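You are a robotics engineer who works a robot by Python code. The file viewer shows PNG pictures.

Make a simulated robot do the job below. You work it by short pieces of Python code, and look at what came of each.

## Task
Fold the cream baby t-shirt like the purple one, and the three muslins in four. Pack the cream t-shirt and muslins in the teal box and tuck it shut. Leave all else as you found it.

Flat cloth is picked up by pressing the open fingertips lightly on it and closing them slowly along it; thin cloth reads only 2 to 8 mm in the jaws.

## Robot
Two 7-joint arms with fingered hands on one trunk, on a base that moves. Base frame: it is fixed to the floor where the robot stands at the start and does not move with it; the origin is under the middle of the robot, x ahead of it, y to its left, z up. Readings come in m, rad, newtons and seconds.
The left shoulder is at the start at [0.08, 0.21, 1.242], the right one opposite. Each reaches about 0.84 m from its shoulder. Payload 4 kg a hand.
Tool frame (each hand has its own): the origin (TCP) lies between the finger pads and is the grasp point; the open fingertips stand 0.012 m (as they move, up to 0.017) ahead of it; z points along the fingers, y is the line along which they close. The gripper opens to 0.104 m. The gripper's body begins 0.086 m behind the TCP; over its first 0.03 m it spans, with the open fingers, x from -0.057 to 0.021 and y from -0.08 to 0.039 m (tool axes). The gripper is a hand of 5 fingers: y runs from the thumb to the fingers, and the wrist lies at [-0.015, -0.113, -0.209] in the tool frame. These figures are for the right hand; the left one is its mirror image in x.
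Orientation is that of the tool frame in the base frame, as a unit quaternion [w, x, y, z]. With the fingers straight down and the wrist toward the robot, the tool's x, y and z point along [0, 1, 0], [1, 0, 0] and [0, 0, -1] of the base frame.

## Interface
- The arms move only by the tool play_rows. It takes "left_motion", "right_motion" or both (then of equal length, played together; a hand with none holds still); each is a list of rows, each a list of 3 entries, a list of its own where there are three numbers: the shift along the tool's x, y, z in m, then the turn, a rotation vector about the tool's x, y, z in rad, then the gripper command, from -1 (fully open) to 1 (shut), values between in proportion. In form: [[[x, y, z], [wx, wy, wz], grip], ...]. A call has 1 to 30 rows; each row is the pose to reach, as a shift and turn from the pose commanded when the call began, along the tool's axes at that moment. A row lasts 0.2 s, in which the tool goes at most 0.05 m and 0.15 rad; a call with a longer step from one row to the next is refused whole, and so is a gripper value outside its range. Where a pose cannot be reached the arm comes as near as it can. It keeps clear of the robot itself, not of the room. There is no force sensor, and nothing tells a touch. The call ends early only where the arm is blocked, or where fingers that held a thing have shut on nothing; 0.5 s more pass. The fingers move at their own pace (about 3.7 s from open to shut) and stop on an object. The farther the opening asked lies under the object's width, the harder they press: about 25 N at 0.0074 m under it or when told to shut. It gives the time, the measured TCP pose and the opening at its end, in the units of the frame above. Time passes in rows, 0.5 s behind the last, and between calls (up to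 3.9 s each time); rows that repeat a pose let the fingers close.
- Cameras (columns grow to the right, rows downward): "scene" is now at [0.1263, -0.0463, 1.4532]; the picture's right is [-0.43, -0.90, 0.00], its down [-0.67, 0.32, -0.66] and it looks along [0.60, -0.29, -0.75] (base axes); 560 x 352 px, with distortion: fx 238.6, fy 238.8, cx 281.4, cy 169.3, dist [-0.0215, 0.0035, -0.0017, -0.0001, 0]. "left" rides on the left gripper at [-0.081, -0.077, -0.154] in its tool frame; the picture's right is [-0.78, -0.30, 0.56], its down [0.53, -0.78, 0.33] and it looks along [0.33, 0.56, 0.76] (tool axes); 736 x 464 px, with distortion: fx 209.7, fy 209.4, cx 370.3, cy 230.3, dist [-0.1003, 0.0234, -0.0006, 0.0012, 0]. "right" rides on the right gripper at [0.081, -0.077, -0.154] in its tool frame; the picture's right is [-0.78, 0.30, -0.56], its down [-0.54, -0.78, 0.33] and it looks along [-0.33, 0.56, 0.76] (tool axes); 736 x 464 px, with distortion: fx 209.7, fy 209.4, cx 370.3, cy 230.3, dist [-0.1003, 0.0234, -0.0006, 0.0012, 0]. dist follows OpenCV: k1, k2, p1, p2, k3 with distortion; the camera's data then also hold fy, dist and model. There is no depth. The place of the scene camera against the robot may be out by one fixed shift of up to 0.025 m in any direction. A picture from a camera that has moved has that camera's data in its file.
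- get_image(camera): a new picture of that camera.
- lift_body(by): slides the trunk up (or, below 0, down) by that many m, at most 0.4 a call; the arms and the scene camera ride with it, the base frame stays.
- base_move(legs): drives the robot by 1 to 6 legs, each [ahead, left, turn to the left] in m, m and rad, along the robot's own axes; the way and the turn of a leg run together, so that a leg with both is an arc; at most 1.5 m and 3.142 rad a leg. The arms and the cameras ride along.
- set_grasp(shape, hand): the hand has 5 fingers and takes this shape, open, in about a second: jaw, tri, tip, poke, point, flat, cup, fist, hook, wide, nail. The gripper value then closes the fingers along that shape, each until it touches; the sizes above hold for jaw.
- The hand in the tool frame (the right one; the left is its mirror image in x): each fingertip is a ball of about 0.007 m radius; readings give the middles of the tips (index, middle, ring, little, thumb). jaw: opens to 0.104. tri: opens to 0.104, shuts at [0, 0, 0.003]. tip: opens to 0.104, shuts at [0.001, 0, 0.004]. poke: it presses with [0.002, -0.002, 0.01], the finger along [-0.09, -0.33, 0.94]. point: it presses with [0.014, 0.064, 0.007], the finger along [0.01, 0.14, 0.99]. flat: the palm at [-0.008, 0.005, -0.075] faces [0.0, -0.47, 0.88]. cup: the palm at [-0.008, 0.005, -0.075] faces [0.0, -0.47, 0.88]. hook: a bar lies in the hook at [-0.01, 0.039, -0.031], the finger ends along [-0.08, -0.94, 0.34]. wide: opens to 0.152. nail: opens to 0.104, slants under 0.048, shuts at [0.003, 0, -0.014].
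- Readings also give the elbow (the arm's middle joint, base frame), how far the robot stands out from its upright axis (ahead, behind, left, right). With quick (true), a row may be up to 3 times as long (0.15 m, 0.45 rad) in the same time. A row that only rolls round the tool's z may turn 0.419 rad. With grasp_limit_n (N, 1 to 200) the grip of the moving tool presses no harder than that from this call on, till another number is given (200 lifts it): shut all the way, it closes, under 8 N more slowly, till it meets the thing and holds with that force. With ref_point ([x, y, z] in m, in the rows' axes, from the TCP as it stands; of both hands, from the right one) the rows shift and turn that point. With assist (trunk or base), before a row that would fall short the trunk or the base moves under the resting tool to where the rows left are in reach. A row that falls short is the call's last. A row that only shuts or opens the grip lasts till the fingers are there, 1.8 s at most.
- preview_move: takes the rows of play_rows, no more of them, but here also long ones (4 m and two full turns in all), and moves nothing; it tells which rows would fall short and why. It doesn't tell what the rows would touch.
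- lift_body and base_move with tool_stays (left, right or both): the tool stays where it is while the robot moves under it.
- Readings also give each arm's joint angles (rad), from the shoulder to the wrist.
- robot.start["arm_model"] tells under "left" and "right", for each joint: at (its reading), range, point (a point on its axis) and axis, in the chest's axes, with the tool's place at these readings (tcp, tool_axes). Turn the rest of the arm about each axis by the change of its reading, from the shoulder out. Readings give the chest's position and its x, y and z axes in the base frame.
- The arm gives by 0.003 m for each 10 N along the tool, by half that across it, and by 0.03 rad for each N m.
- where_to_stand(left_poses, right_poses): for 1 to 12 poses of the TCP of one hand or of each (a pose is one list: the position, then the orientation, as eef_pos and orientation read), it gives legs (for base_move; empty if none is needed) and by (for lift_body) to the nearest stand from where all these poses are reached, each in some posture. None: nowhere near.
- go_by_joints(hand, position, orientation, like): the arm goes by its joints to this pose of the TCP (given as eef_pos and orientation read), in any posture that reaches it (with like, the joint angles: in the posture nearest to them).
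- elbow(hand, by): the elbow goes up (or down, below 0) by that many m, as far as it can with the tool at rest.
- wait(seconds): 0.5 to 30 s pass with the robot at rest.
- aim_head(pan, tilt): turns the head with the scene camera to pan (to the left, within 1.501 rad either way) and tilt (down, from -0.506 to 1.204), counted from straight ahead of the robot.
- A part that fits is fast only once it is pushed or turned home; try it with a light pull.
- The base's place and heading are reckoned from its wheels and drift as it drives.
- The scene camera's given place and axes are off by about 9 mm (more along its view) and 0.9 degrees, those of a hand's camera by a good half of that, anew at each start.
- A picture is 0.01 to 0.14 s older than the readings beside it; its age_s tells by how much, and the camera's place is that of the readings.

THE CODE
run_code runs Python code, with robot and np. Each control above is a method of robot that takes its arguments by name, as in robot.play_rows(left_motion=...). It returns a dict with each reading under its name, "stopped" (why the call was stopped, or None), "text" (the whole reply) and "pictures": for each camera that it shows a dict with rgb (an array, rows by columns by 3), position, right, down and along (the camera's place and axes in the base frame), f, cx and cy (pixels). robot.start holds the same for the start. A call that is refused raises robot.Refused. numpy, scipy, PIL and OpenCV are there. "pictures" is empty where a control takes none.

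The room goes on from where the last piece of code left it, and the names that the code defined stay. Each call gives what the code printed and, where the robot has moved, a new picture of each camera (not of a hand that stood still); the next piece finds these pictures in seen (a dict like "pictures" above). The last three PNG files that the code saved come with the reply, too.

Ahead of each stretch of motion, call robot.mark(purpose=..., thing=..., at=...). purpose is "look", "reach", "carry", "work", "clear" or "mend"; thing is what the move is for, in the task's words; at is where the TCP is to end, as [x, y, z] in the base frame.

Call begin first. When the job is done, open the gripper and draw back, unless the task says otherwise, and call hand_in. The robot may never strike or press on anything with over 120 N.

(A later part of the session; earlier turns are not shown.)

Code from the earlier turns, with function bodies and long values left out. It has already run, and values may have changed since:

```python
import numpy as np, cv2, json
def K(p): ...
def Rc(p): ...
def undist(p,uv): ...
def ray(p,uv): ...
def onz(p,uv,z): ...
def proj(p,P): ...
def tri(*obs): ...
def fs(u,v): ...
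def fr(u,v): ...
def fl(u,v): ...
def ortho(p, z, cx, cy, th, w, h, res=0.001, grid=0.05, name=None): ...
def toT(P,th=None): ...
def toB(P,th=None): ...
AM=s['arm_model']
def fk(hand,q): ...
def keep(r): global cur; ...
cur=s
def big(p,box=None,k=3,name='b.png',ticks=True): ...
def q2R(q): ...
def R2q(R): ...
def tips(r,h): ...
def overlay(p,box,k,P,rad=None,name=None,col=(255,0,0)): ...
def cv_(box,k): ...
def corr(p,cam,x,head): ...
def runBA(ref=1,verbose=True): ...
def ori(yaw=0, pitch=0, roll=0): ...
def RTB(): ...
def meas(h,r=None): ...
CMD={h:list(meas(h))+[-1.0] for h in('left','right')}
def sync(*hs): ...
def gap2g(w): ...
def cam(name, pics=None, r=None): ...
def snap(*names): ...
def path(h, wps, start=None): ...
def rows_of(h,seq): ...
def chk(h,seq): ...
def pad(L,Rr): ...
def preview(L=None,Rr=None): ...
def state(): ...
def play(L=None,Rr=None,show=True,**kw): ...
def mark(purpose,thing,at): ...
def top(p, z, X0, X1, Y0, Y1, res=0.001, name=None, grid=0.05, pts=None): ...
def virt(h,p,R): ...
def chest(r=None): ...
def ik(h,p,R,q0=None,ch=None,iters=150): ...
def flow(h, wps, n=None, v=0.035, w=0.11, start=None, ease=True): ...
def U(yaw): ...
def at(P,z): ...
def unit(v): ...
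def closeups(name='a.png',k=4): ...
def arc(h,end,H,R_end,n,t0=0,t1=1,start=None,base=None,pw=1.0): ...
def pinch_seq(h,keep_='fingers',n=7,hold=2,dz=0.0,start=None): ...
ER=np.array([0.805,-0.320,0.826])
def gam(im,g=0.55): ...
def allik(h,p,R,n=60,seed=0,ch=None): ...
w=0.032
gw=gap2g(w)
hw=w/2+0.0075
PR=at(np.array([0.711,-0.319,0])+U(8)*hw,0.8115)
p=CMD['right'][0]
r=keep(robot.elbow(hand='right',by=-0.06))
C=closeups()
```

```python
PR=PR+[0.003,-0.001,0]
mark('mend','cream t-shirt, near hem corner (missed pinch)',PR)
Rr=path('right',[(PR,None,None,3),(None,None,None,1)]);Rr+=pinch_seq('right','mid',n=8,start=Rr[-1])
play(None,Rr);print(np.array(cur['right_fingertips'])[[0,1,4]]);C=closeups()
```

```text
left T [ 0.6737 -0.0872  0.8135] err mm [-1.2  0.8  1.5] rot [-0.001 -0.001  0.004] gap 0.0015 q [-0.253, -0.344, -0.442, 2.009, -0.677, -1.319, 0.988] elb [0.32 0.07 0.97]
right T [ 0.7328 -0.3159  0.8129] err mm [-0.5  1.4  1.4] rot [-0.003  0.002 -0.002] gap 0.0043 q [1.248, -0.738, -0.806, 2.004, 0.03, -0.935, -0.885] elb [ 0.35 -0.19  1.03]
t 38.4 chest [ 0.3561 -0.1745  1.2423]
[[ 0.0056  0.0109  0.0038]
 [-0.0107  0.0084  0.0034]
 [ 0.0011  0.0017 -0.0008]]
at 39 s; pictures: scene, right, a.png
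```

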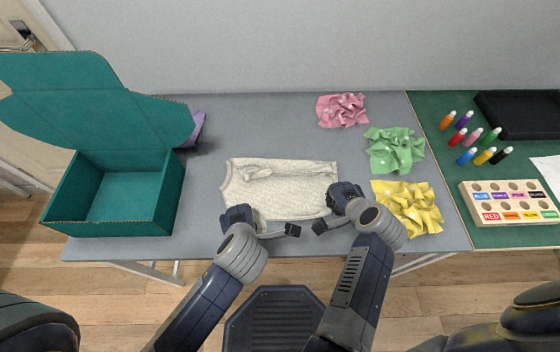

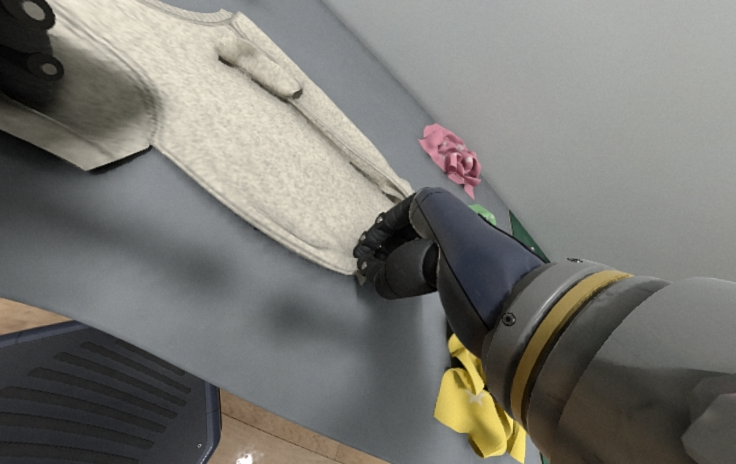

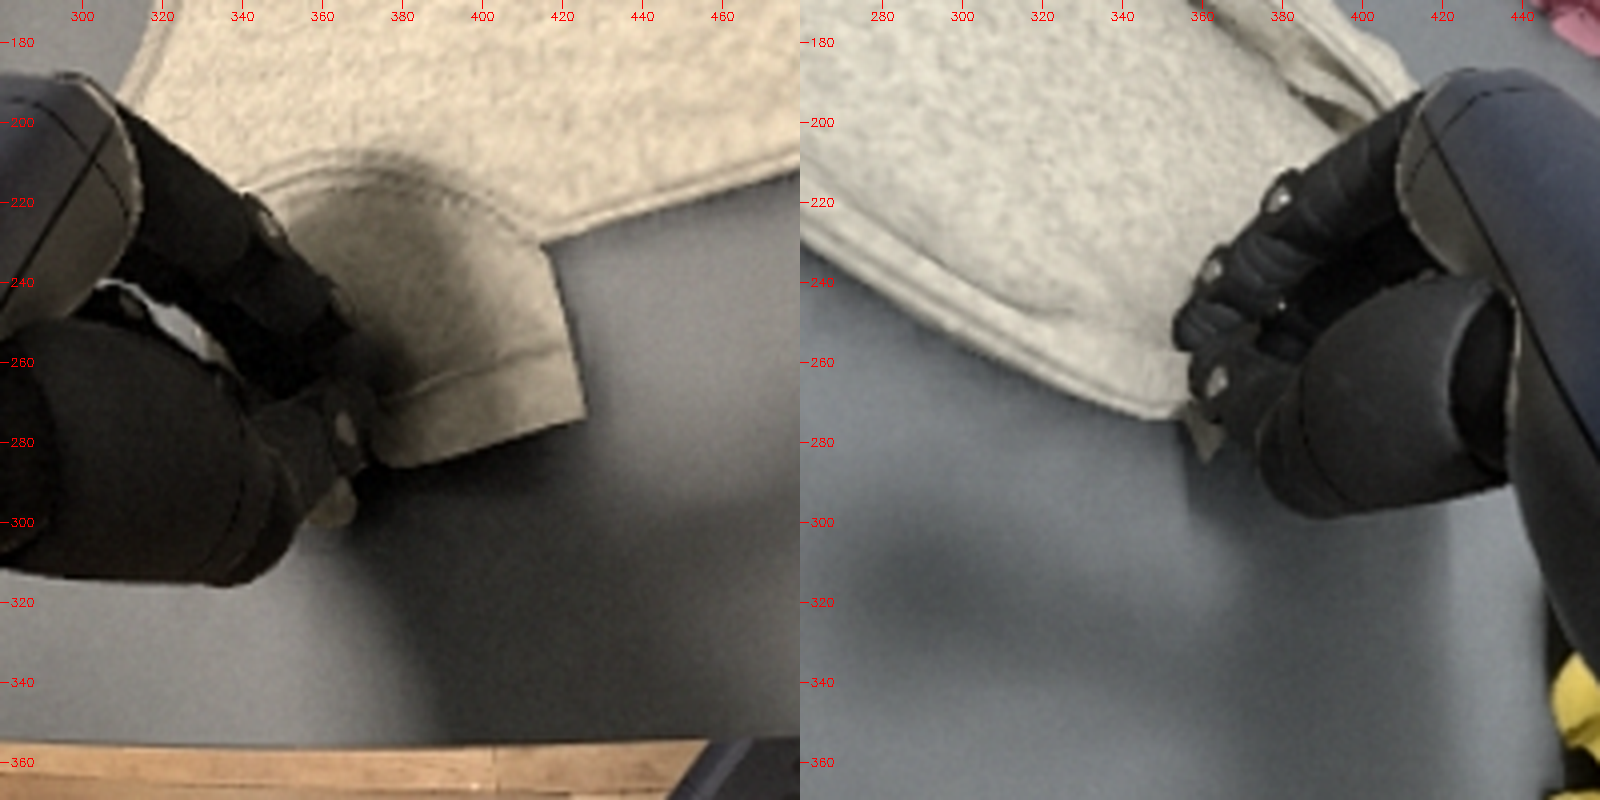

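```python
EL=np.array([0.838,-0.090,0.838]);ER=np.array([0.795,-0.318,0.826])
AL=arc('left',EL,0.060,ori(-14,-20),14);AR=arc('right',ER,0.026,ori(2,-7),14)
t=preview(AL,AR)
if 'every row is in reach' in t:
    mark('work','fold the near side of the cream t-shirt in',EL)
    play(AL[:7],AR[:7]);C=snap()
    big(C['left'],(300,0,736,400),3,'a.png');big(C['right'],(0,0,440,340),3,'b.png')
```

```text
left max step [0.022 0.055] rows 14
right max step [0.009 0.019] rows 14
every row is in reach
left fingertips at the last pose, as now bent (base frame): [[0.744, -0.407, 0.832], [0.752, -0.396, 0.832], [0.758, -0.38, 0.838], [0.772, -0.371, 0.849], [0.743, -0.399, 0.839]]
right fingertips at the last pose, as now bent (base frame): [[0.626, -0.591, 0.821], [0.616, -0.608, 0.823], [0.608, -0.622, 0.826], [0.606, -0.638, 0.838], [0.617, -0.594, 0.827]]
left T [ 0.7552 -0.0879  0.8859] err mm [-1.2  1.2  0.9] rot [-0.    -0.001 -0.002] gap 0.0012 q [-0.138, 0.14, -0.323, 1.976, -0.197, -1.695, 0.431] elb [0.46 0.04 0.94]
right T [ 0.7634 -0.3168  0.8454] err mm [-0.8  0.9  0.7] rot [ 0.002  0.003 -0.002] gap 0.0 q [1.525, -0.747, -1.154, 1.997, -0.279, -1.136, -0.71] elb [ 0.41 -0.18  1.03]
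t 40.8 chest [ 0.3567 -0.1748  1.2414]
at 41 s; pictures: scene, right, left, a.png, b.png
```

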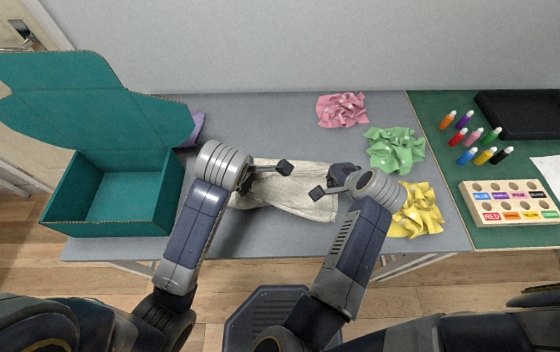

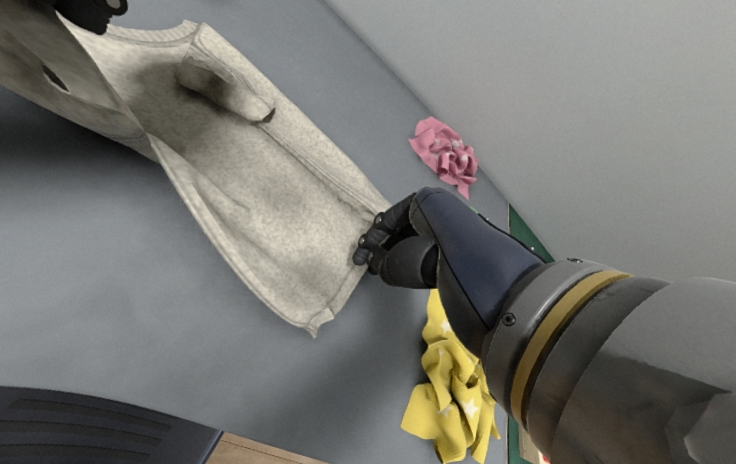

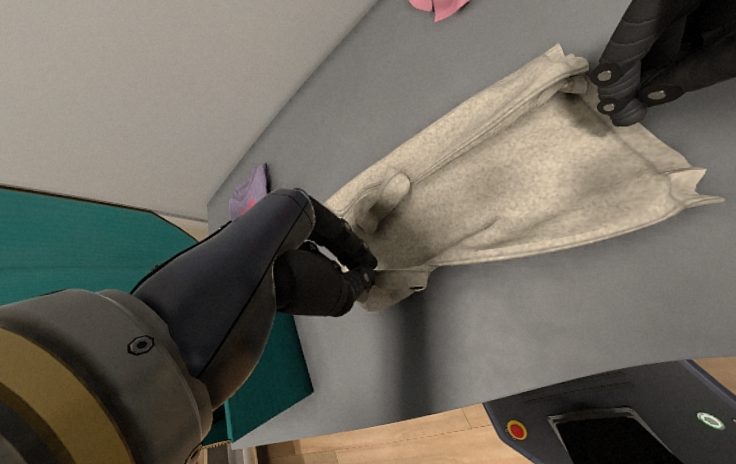

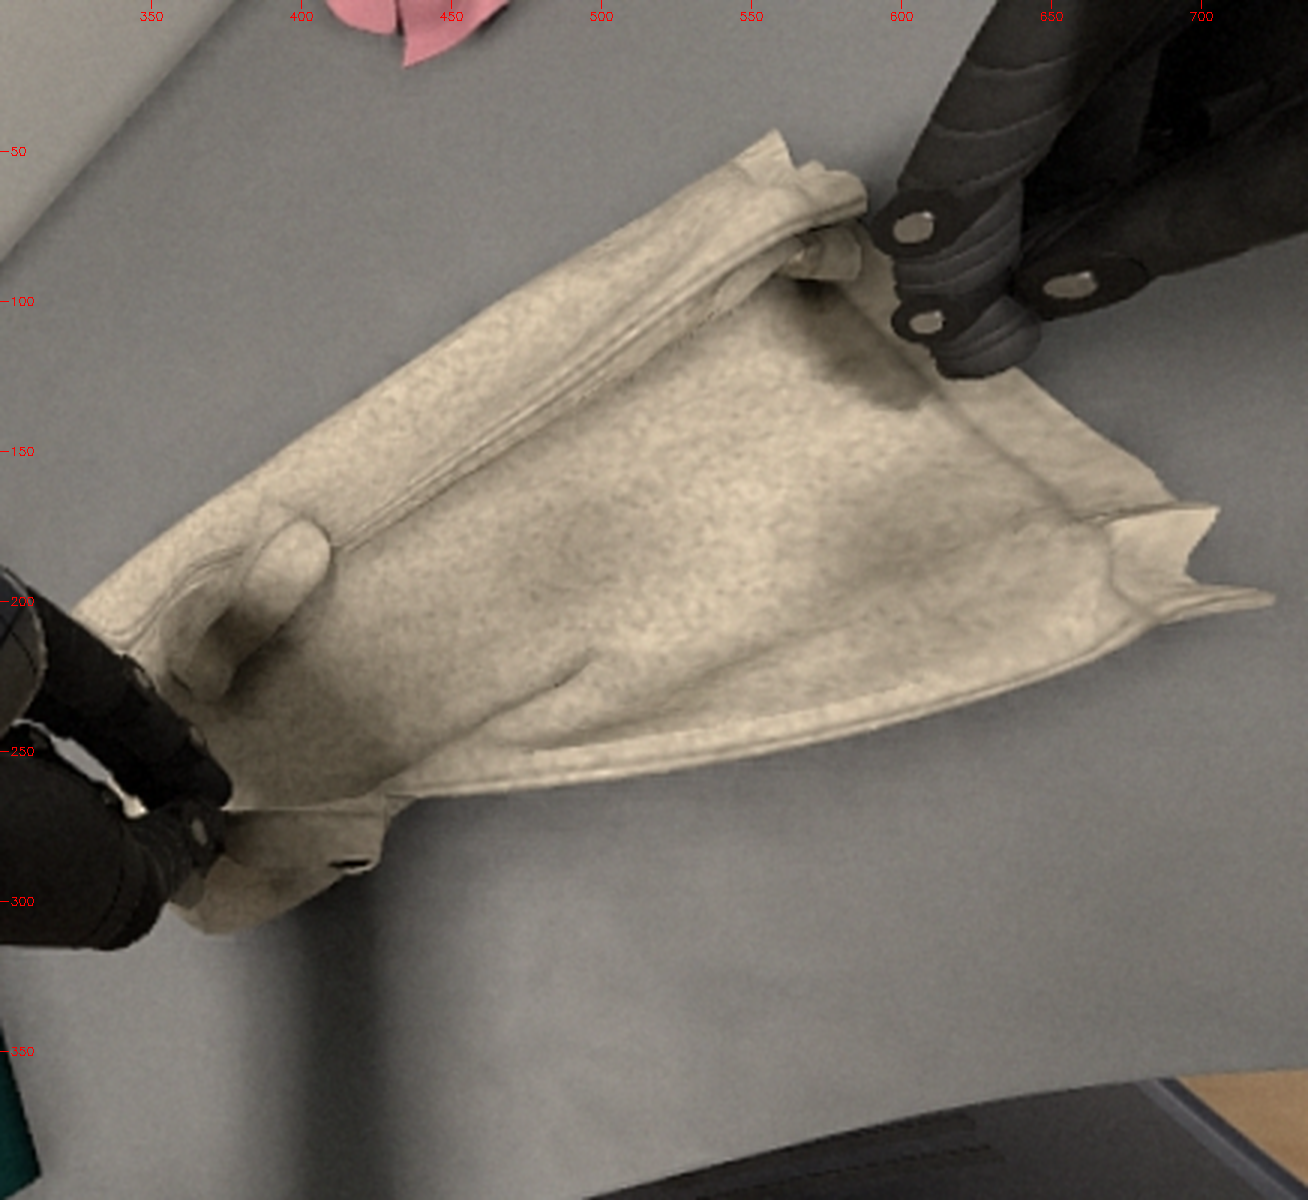

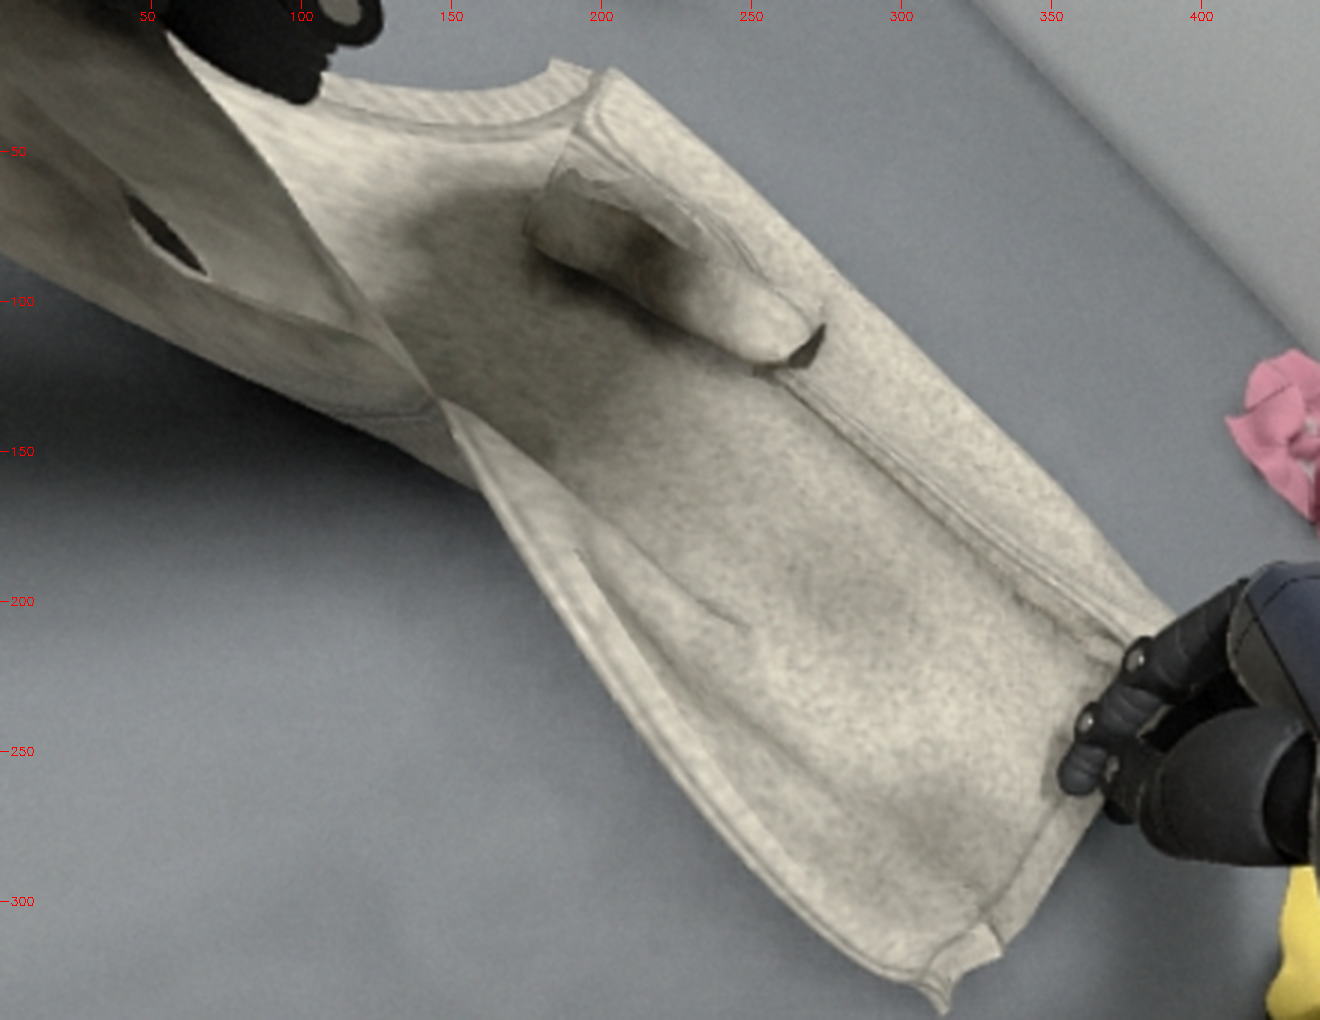

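```python
top(C['right'],0.805,0.66,0.94,-0.38,-0.10,0.0003,name='b.png',grid=0.02,pts=toT(tips(cur,'right')));
gl=cv_((300,0),3);gr=cv_((0,0),3)
print(tri((C['left'],gl(1274,598)),(C['right'],gr(946,1014))),tri((C['left'],gl(1218,508)),(C['right'],gr(1003,953))),tri((C['left'],gl(777,128)),(C['scene'],(331,163))))
print(np.array(cur['right_fingertips'])[[0,1,4]],np.array(cur['left_fingertips'])[[0,1,4]])
```

```text
(array([ 0.6935, -0.3185,  0.8096]), [0.0, 0.0]) (array([ 0.7151, -0.3227,  0.8173]), [0.0007, 0.0007]) (array([ 0.8521, -0.3196,  0.8515]), [0.0028, 0.0028])
[[ 0.0074  0.0034 -0.0006]
 [-0.0117  0.0036  0.0016]
 [-0.0013  0.0139 -0.0038]] [[-0.0029  0.0092  0.0041]
 [ 0.0108  0.0074  0.0036]
 [ 0.0024  0.0008 -0.0007]]
at 41 s; pictures: b.png
```

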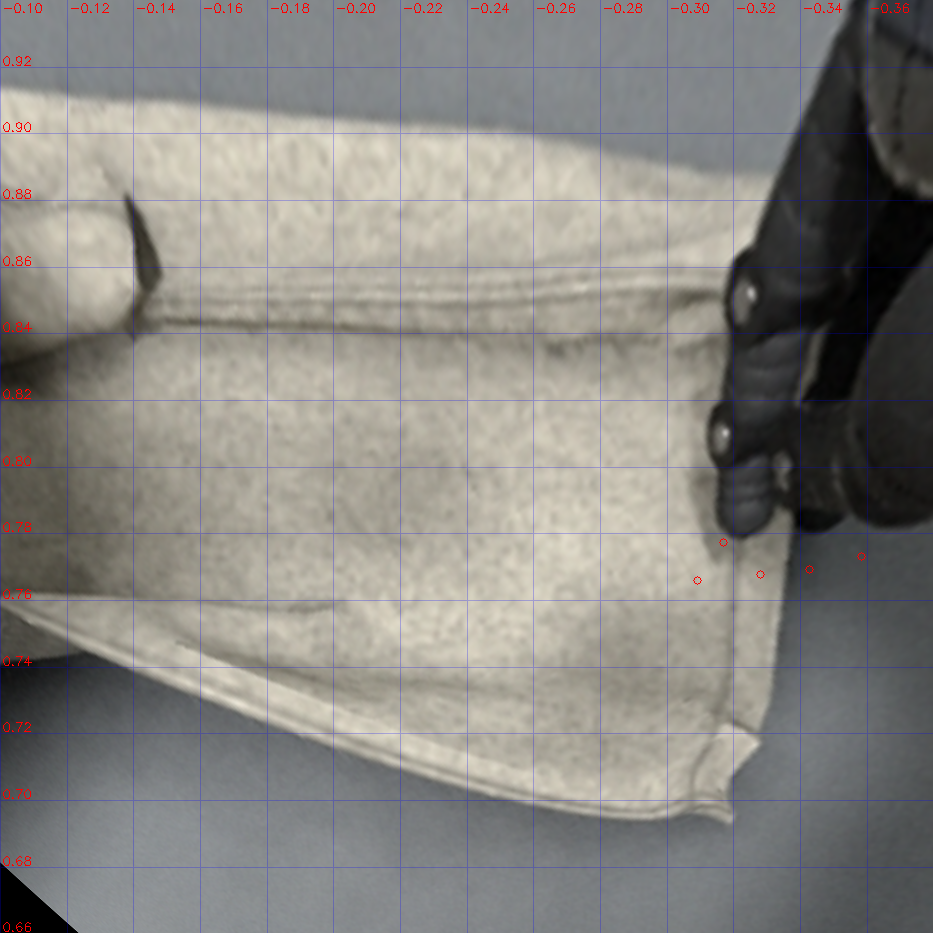

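```python
def pinch_seq(h,keep_='fingers',n=None,hold=4,dz=0.0,start=None,gend=1.0):
    p,R,g=start or CMD[h];w=(1-g)/2*0.104;u=R[:,1].copy();u[2]=0;u=unit(u)
    sh={'fingers':w/2-0.001,'thumb':-(w/2+0.002),'mid':0.0}[keep_]
    n=n or max(2,int((w-0.013)/0.004));f=(w-0.013)/w
    q=p+u*sh+[0,0,dz]
    return path(h,[(p+(q-p)*f,None,gap2g(0.013),n),(p+(q-p)*(f+(1-f)/3),None,gend,1),(q,None,gend,2),(None,None,gend,hold-2)],start)
w=0.037;gw=gap2g(w);hw=w/2+0.0075
PR=at(np.array([0.690,-0.302,0])+U(5)*hw,0.811)
mark('mend','cream t-shirt, near hem corner (slipped)',PR)
Rr=flow('right',[(PR+[0.004,0,0.028],ori(5,4),gw),(PR,None,None)],n=10)
Rr=[(p,R,gw) for p,R,g in Rr]
t=preview(None,Rr)
play(None,Rr);C=closeups();print(np.array(cur['right_fingertips'])[[0,1,4]])
```

```text
right max step [0.01  0.019] rows 10
every row is in reach
right fingertips at the last pose, as now bent (base frame): [[0.553, -0.541, 0.812], [0.548, -0.561, 0.81], [0.543, -0.575, 0.812], [0.54, -0.59, 0.824], [0.56, -0.553, 0.817]]
left T [ 0.7556 -0.0881  0.8856] err mm [-0.8  0.9  0.6] rot [-0.002 -0.002 -0.002] gap 0.0012 q [-0.138, 0.138, -0.323, 1.972, -0.197, -1.689, 0.433] elb [0.46 0.04 0.94]
right T [ 0.7154 -0.2994  0.8135] err mm [-0.5  0.4  2.5] rot [ 0.005 -0.    -0.   ] gap 0.0378 q [0.506, -0.499, -0.567, 2.032, -0.178, -0.894, -0.126] elb [ 0.29 -0.32  0.99]
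t 44.9 chest [ 0.3563 -0.175   1.2423]
[[ 0.0063  0.0251  0.0036]
 [-0.0105  0.0261  0.0042]
 [-0.0001 -0.0267  0.0037]]
at 45 s; pictures: scene, right, a.png
```

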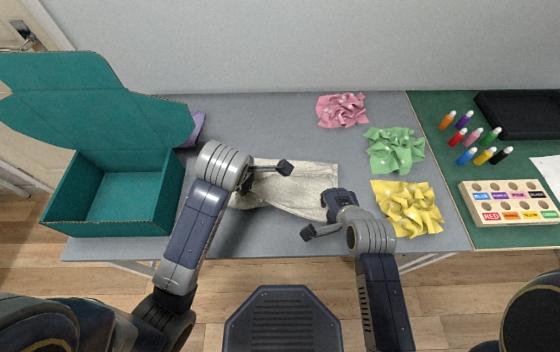

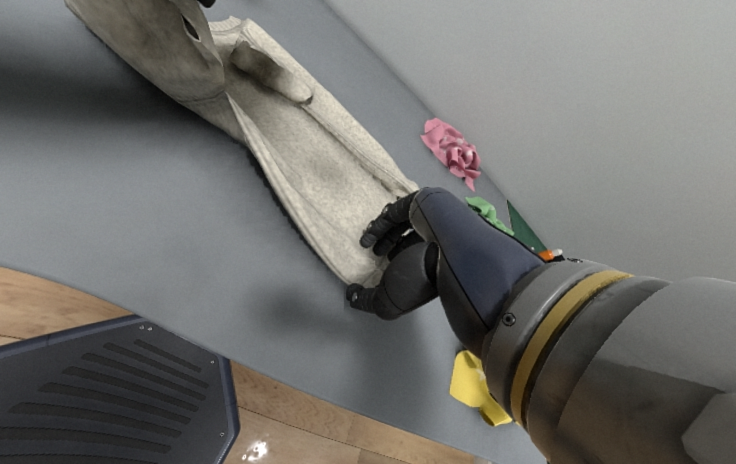

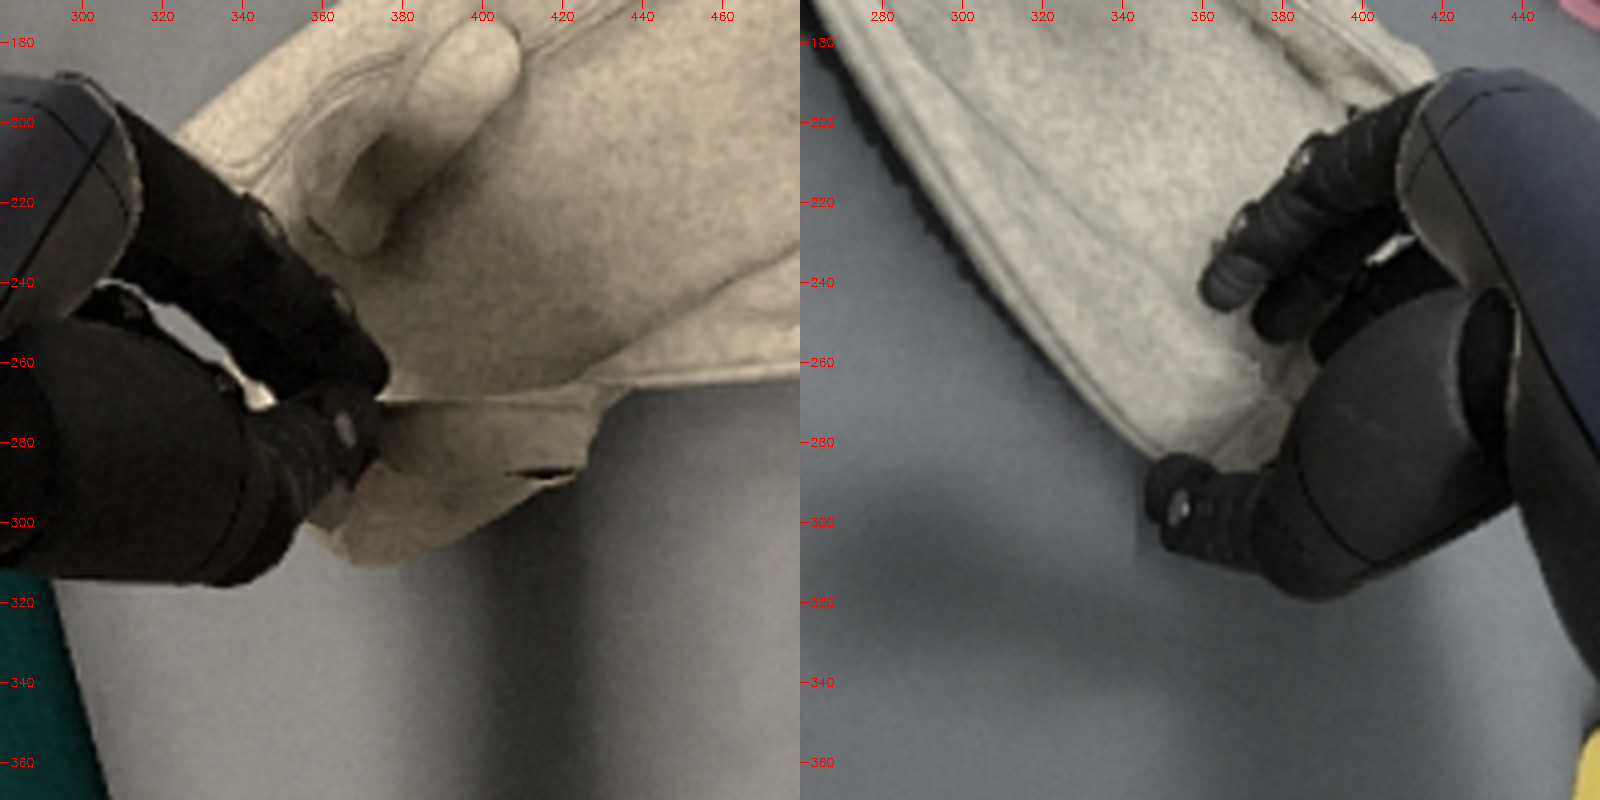

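```python
play(None,pinch_seq('right','fingers',dz=0.001),grasp_limit_n=8);C=closeups();print(np.array(cur['right_fingertips'])[[0,1,4]])
big(C['left'],(536,40,736,280),4,'b.png');
```

```text
left T [ 0.7558 -0.0882  0.8855] err mm [-0.6  0.8  0.5] rot [-0.002 -0.002 -0.002] gap 0.0012 q [-0.138, 0.138, -0.323, 1.972, -0.197, -1.689, 0.433] elb [0.46 0.04 0.94]
right T [ 0.7329 -0.2971  0.8125] err mm [-0.5  1.1  0.5] rot [-0.002 -0.001 -0.   ] gap 0.0074 q [0.527, -0.433, -0.611, 1.991, -0.187, -0.911, -0.086] elb [ 0.31 -0.32  0.98]
t 47.6 chest [ 0.3569 -0.1751  1.2423]
[[ 0.0058  0.0093  0.0043]
 [-0.0108  0.0099  0.0028]
 [ 0.001  -0.0062  0.0023]]
at 48 s; pictures: scene, right, a.png, b.png
```

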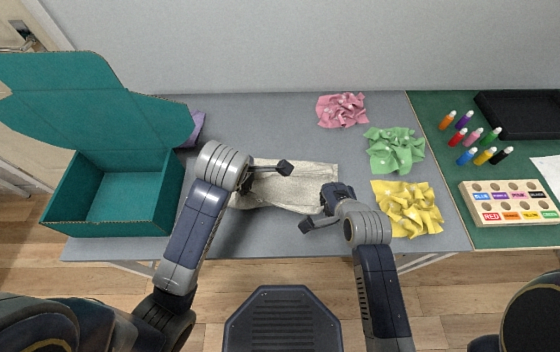

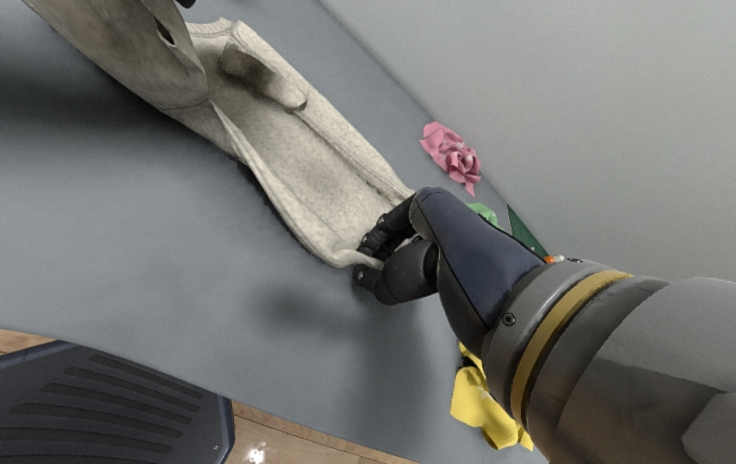

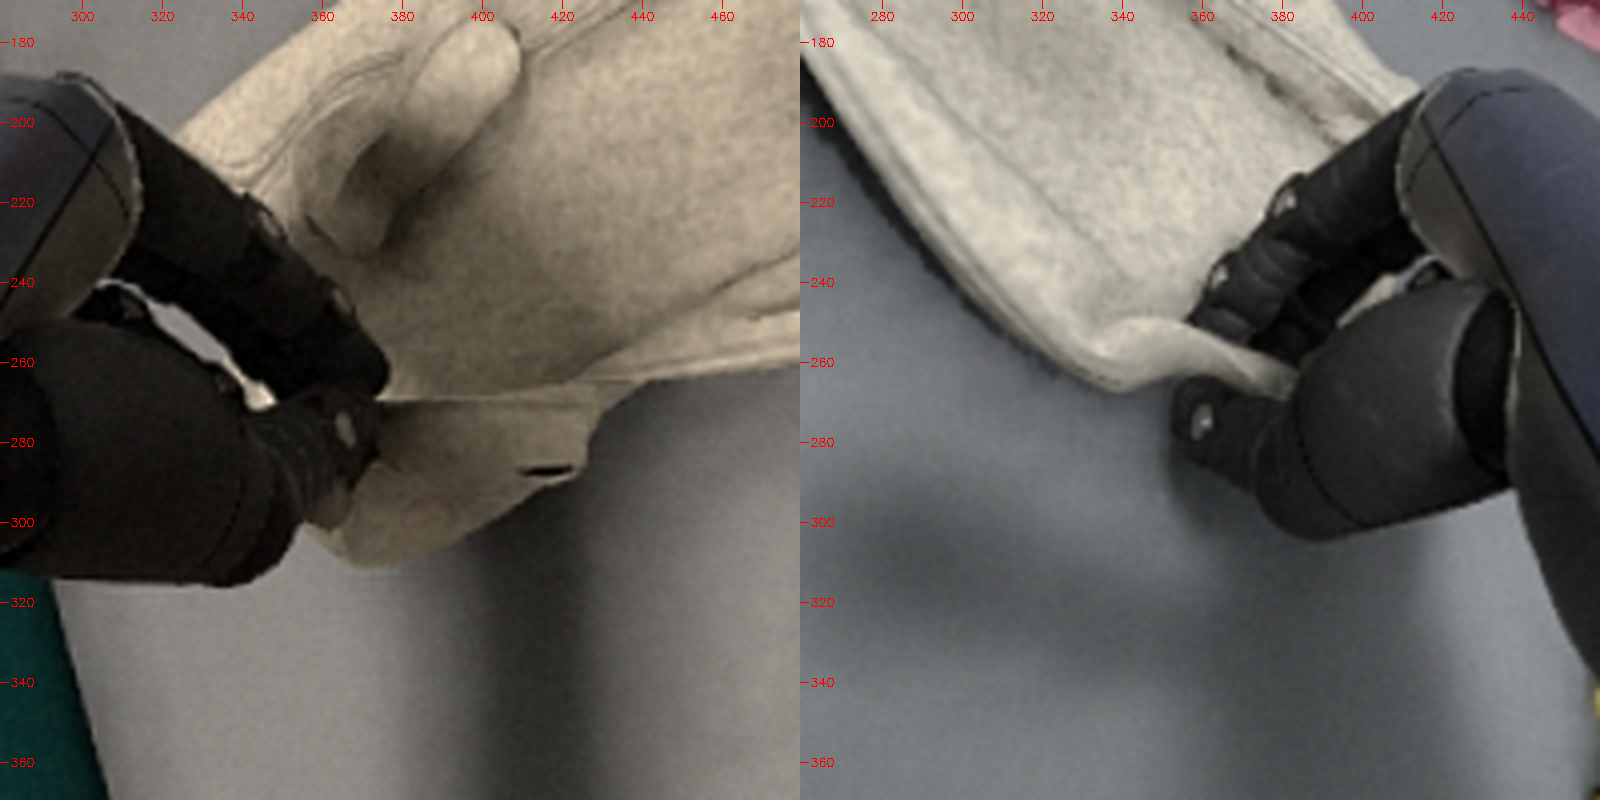

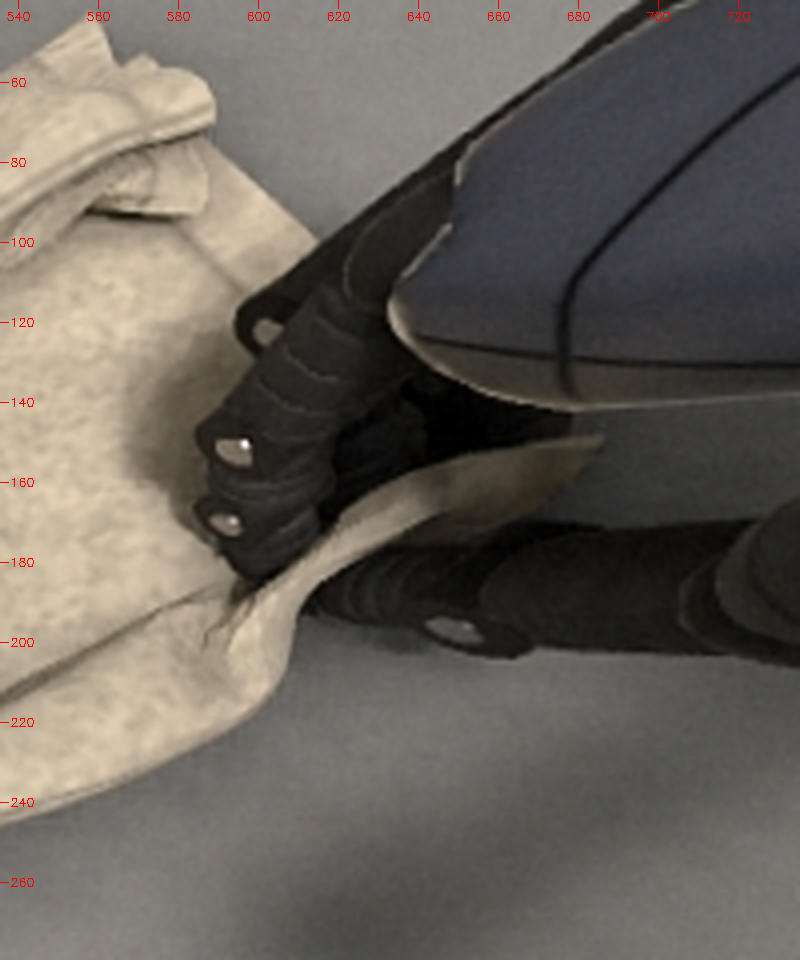

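```python
ER=np.array([0.792,-0.303,0.824])
AR=arc('right',ER,0.024,ori(0,-15),12)
L=[tuple(CMD['left'])]*5+AL[7:]
t=preview(L,AR)
if 'every row is in reach' in t:
    mark('work','fold the near side of the cream t-shirt in',EL)
    play(L,AR);C=snap()
    top(C['left'],0.812,0.68,0.96,-0.38,0.05,0.0004,name='a.png');top(C['right'],0.812,0.68,0.96,-0.38,0.05,0.0004,name='b.png');top(C['scene'],0.812,0.68,0.96,-0.38,0.05,0.0004,name='c.png')
```

```text
left max step [0.022 0.055] rows 12
right max step [0.01  0.034] rows 12
every row is in reach
left fingertips at the last pose, as now bent (base frame): [[0.744, -0.407, 0.832], [0.752, -0.396, 0.832], [0.758, -0.38, 0.838], [0.772, -0.371, 0.849], [0.743, -0.399, 0.839]]
right fingertips at the last pose, as now bent (base frame): [[0.626, -0.578, 0.818], [0.621, -0.594, 0.819], [0.611, -0.608, 0.823], [0.61, -0.623, 0.835], [0.61, -0.576, 0.824]]
left T [ 0.8371 -0.0897  0.8381] err mm [-0.9  0.3  0.1] rot [ 0.001  0.003 -0.004] gap 0.0012 q [-0.072, 0.428, -0.26, 1.48, 0.077, -1.595, 0.105] elb [0.54 0.03 0.96]
right T [ 0.7915 -0.3025  0.8242] err mm [-0.5  0.5  0.2] rot [-0.001  0.003 -0.   ] gap 0.0065 q [0.499, 0.229, -0.845, 1.73, 0.04, -1.515, 0.365] elb [ 0.47 -0.43  0.95]
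t 50.6 chest [ 0.3582 -0.1754  1.2422]
at 51 s; pictures: scene, right, left, a.png, b.png, c.png
```

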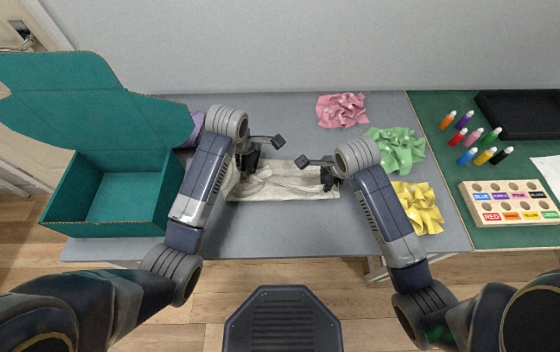

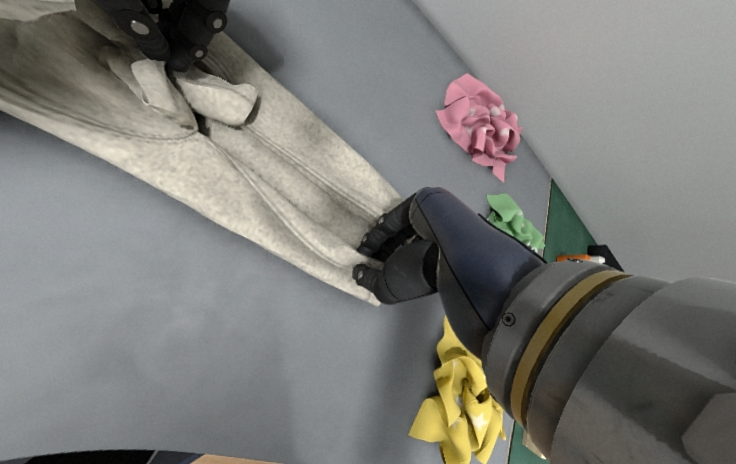

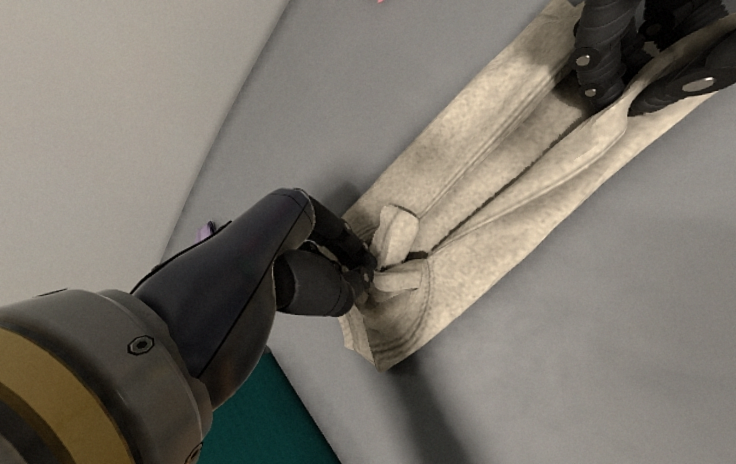

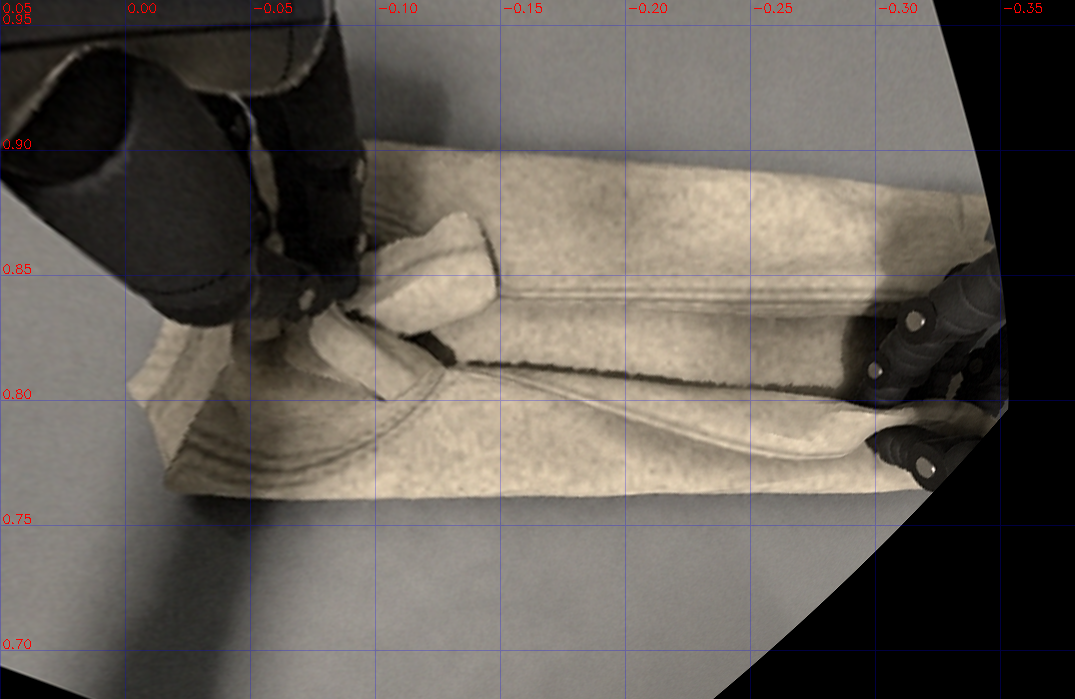

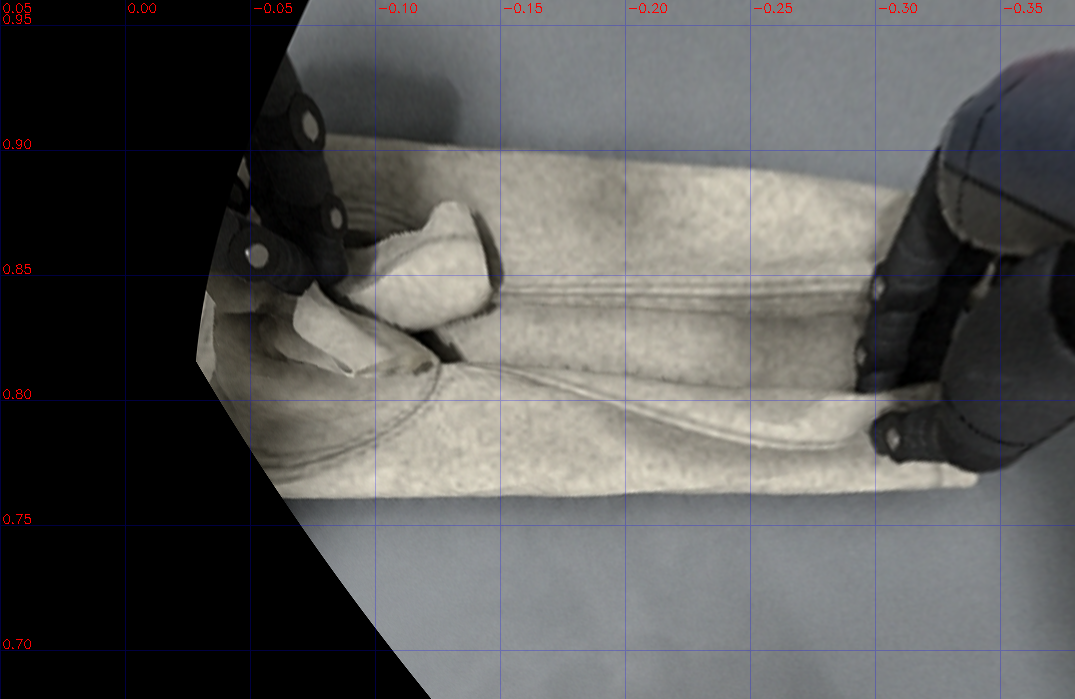

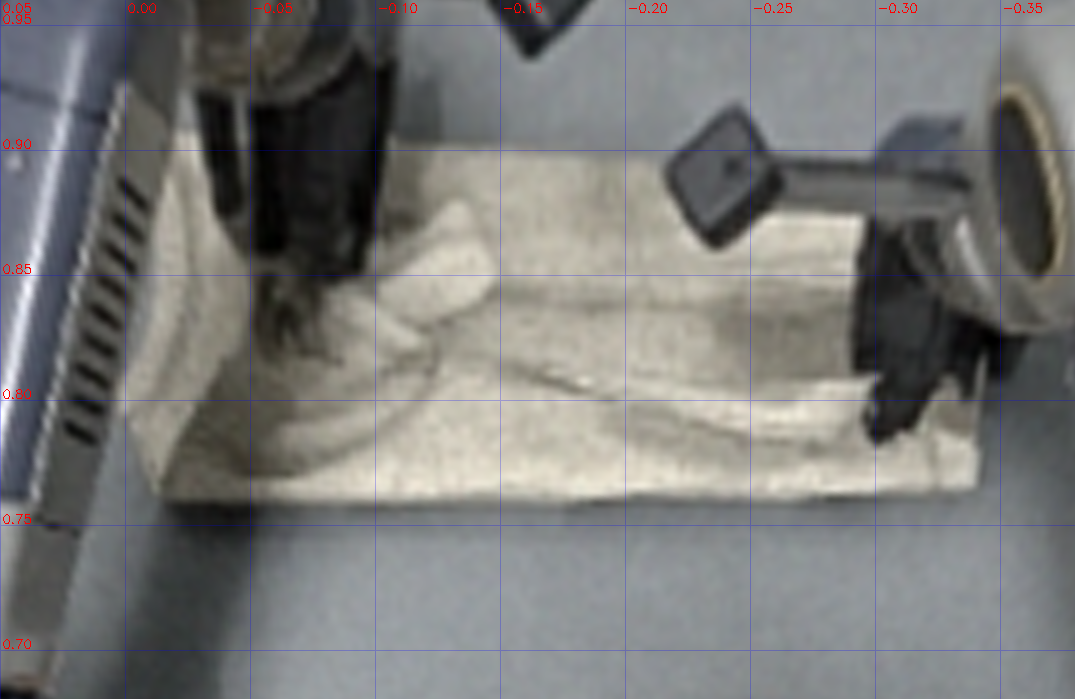

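```python
g22=gap2g(0.022)
Rr=path('right',[([0.777,-0.303,0.821],None,None,3),([0.778,-0.303,0.824],ori(0,6),g22,4),([0.826,-0.303,0.825],ori(0,10),None,5)])
L=path('left',[([0.842,-0.090,0.836],None,None,3),([0.842,-0.090,0.838],ori(-14,2),g22,4),([0.886,-0.098,0.837],ori(-14,10),None,5)])
Rr+=flow('right',[([0.84,-0.325,0.865],ori(5,5),None),([0.84,-0.38,0.92],ori(15,0),gap2g(0.04))],n=6,start=Rr[-1])
L+=flow('left',[([0.89,-0.098,0.875],ori(-14,5),None),([0.82,-0.03,0.93],ori(-20,0),gap2g(0.04))],n=6,start=L[-1])
t=preview(L,Rr)
print(ik('left',L[-1][0],L[-1][1])[2][[3,5]])
if 'every row is in reach' in t:
    mark('work','stroke the near side of the cream t-shirt flat',L[11][0])
    play(L,Rr);C=snap()
    top(C['left'],0.812,0.68,0.96,-0.38,0.05,0.0004,name='a.png');top(C['right'],0.812,0.68,0.96,-0.38,0.05,0.0004,name='b.png');top(C['scene'],0.812,0.68,0.96,-0.38,0.05,0.0004,name='c.png')
```

```text
left max step [0.034 0.096] rows 18
right max step [0.025 0.092] rows 18
every row is in reach
left fingertips at the last pose, as now bent (base frame): [[0.751, -0.347, 0.927], [0.76, -0.336, 0.927], [0.766, -0.32, 0.931], [0.779, -0.309, 0.943], [0.749, -0.337, 0.932]]
right fingertips at the last pose, as now bent (base frame): [[0.642, -0.665, 0.917], [0.64, -0.682, 0.918], [0.633, -0.698, 0.921], [0.632, -0.712, 0.934], [0.625, -0.668, 0.919]]
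[[0.489  0.0445 0.9461]
 [0.7184 0.0228 1.1392]]
left T [ 0.8194 -0.0295  0.9303] err mm [-0.6  0.5  0.3] rot [-0.003  0.003  0.005] gap 0.0391 q [0.124, 0.234, -0.173, 1.977, 0.211, -1.574, -0.218] elb [0.49 0.04 0.95]
right T [ 0.8395 -0.38    0.9199] err mm [-0.5  0.  -0.1] rot [-0.003  0.     0.001] gap 0.0394 q [0.754, 0.349, -0.754, 1.887, 0.368, -1.485, -0.126] elb [ 0.49 -0.46  0.96]
t 54.7 chest [ 0.358  -0.1755  1.2418]
at 55 s; pictures: scene, right, left, a.png, b.png, c.png
```

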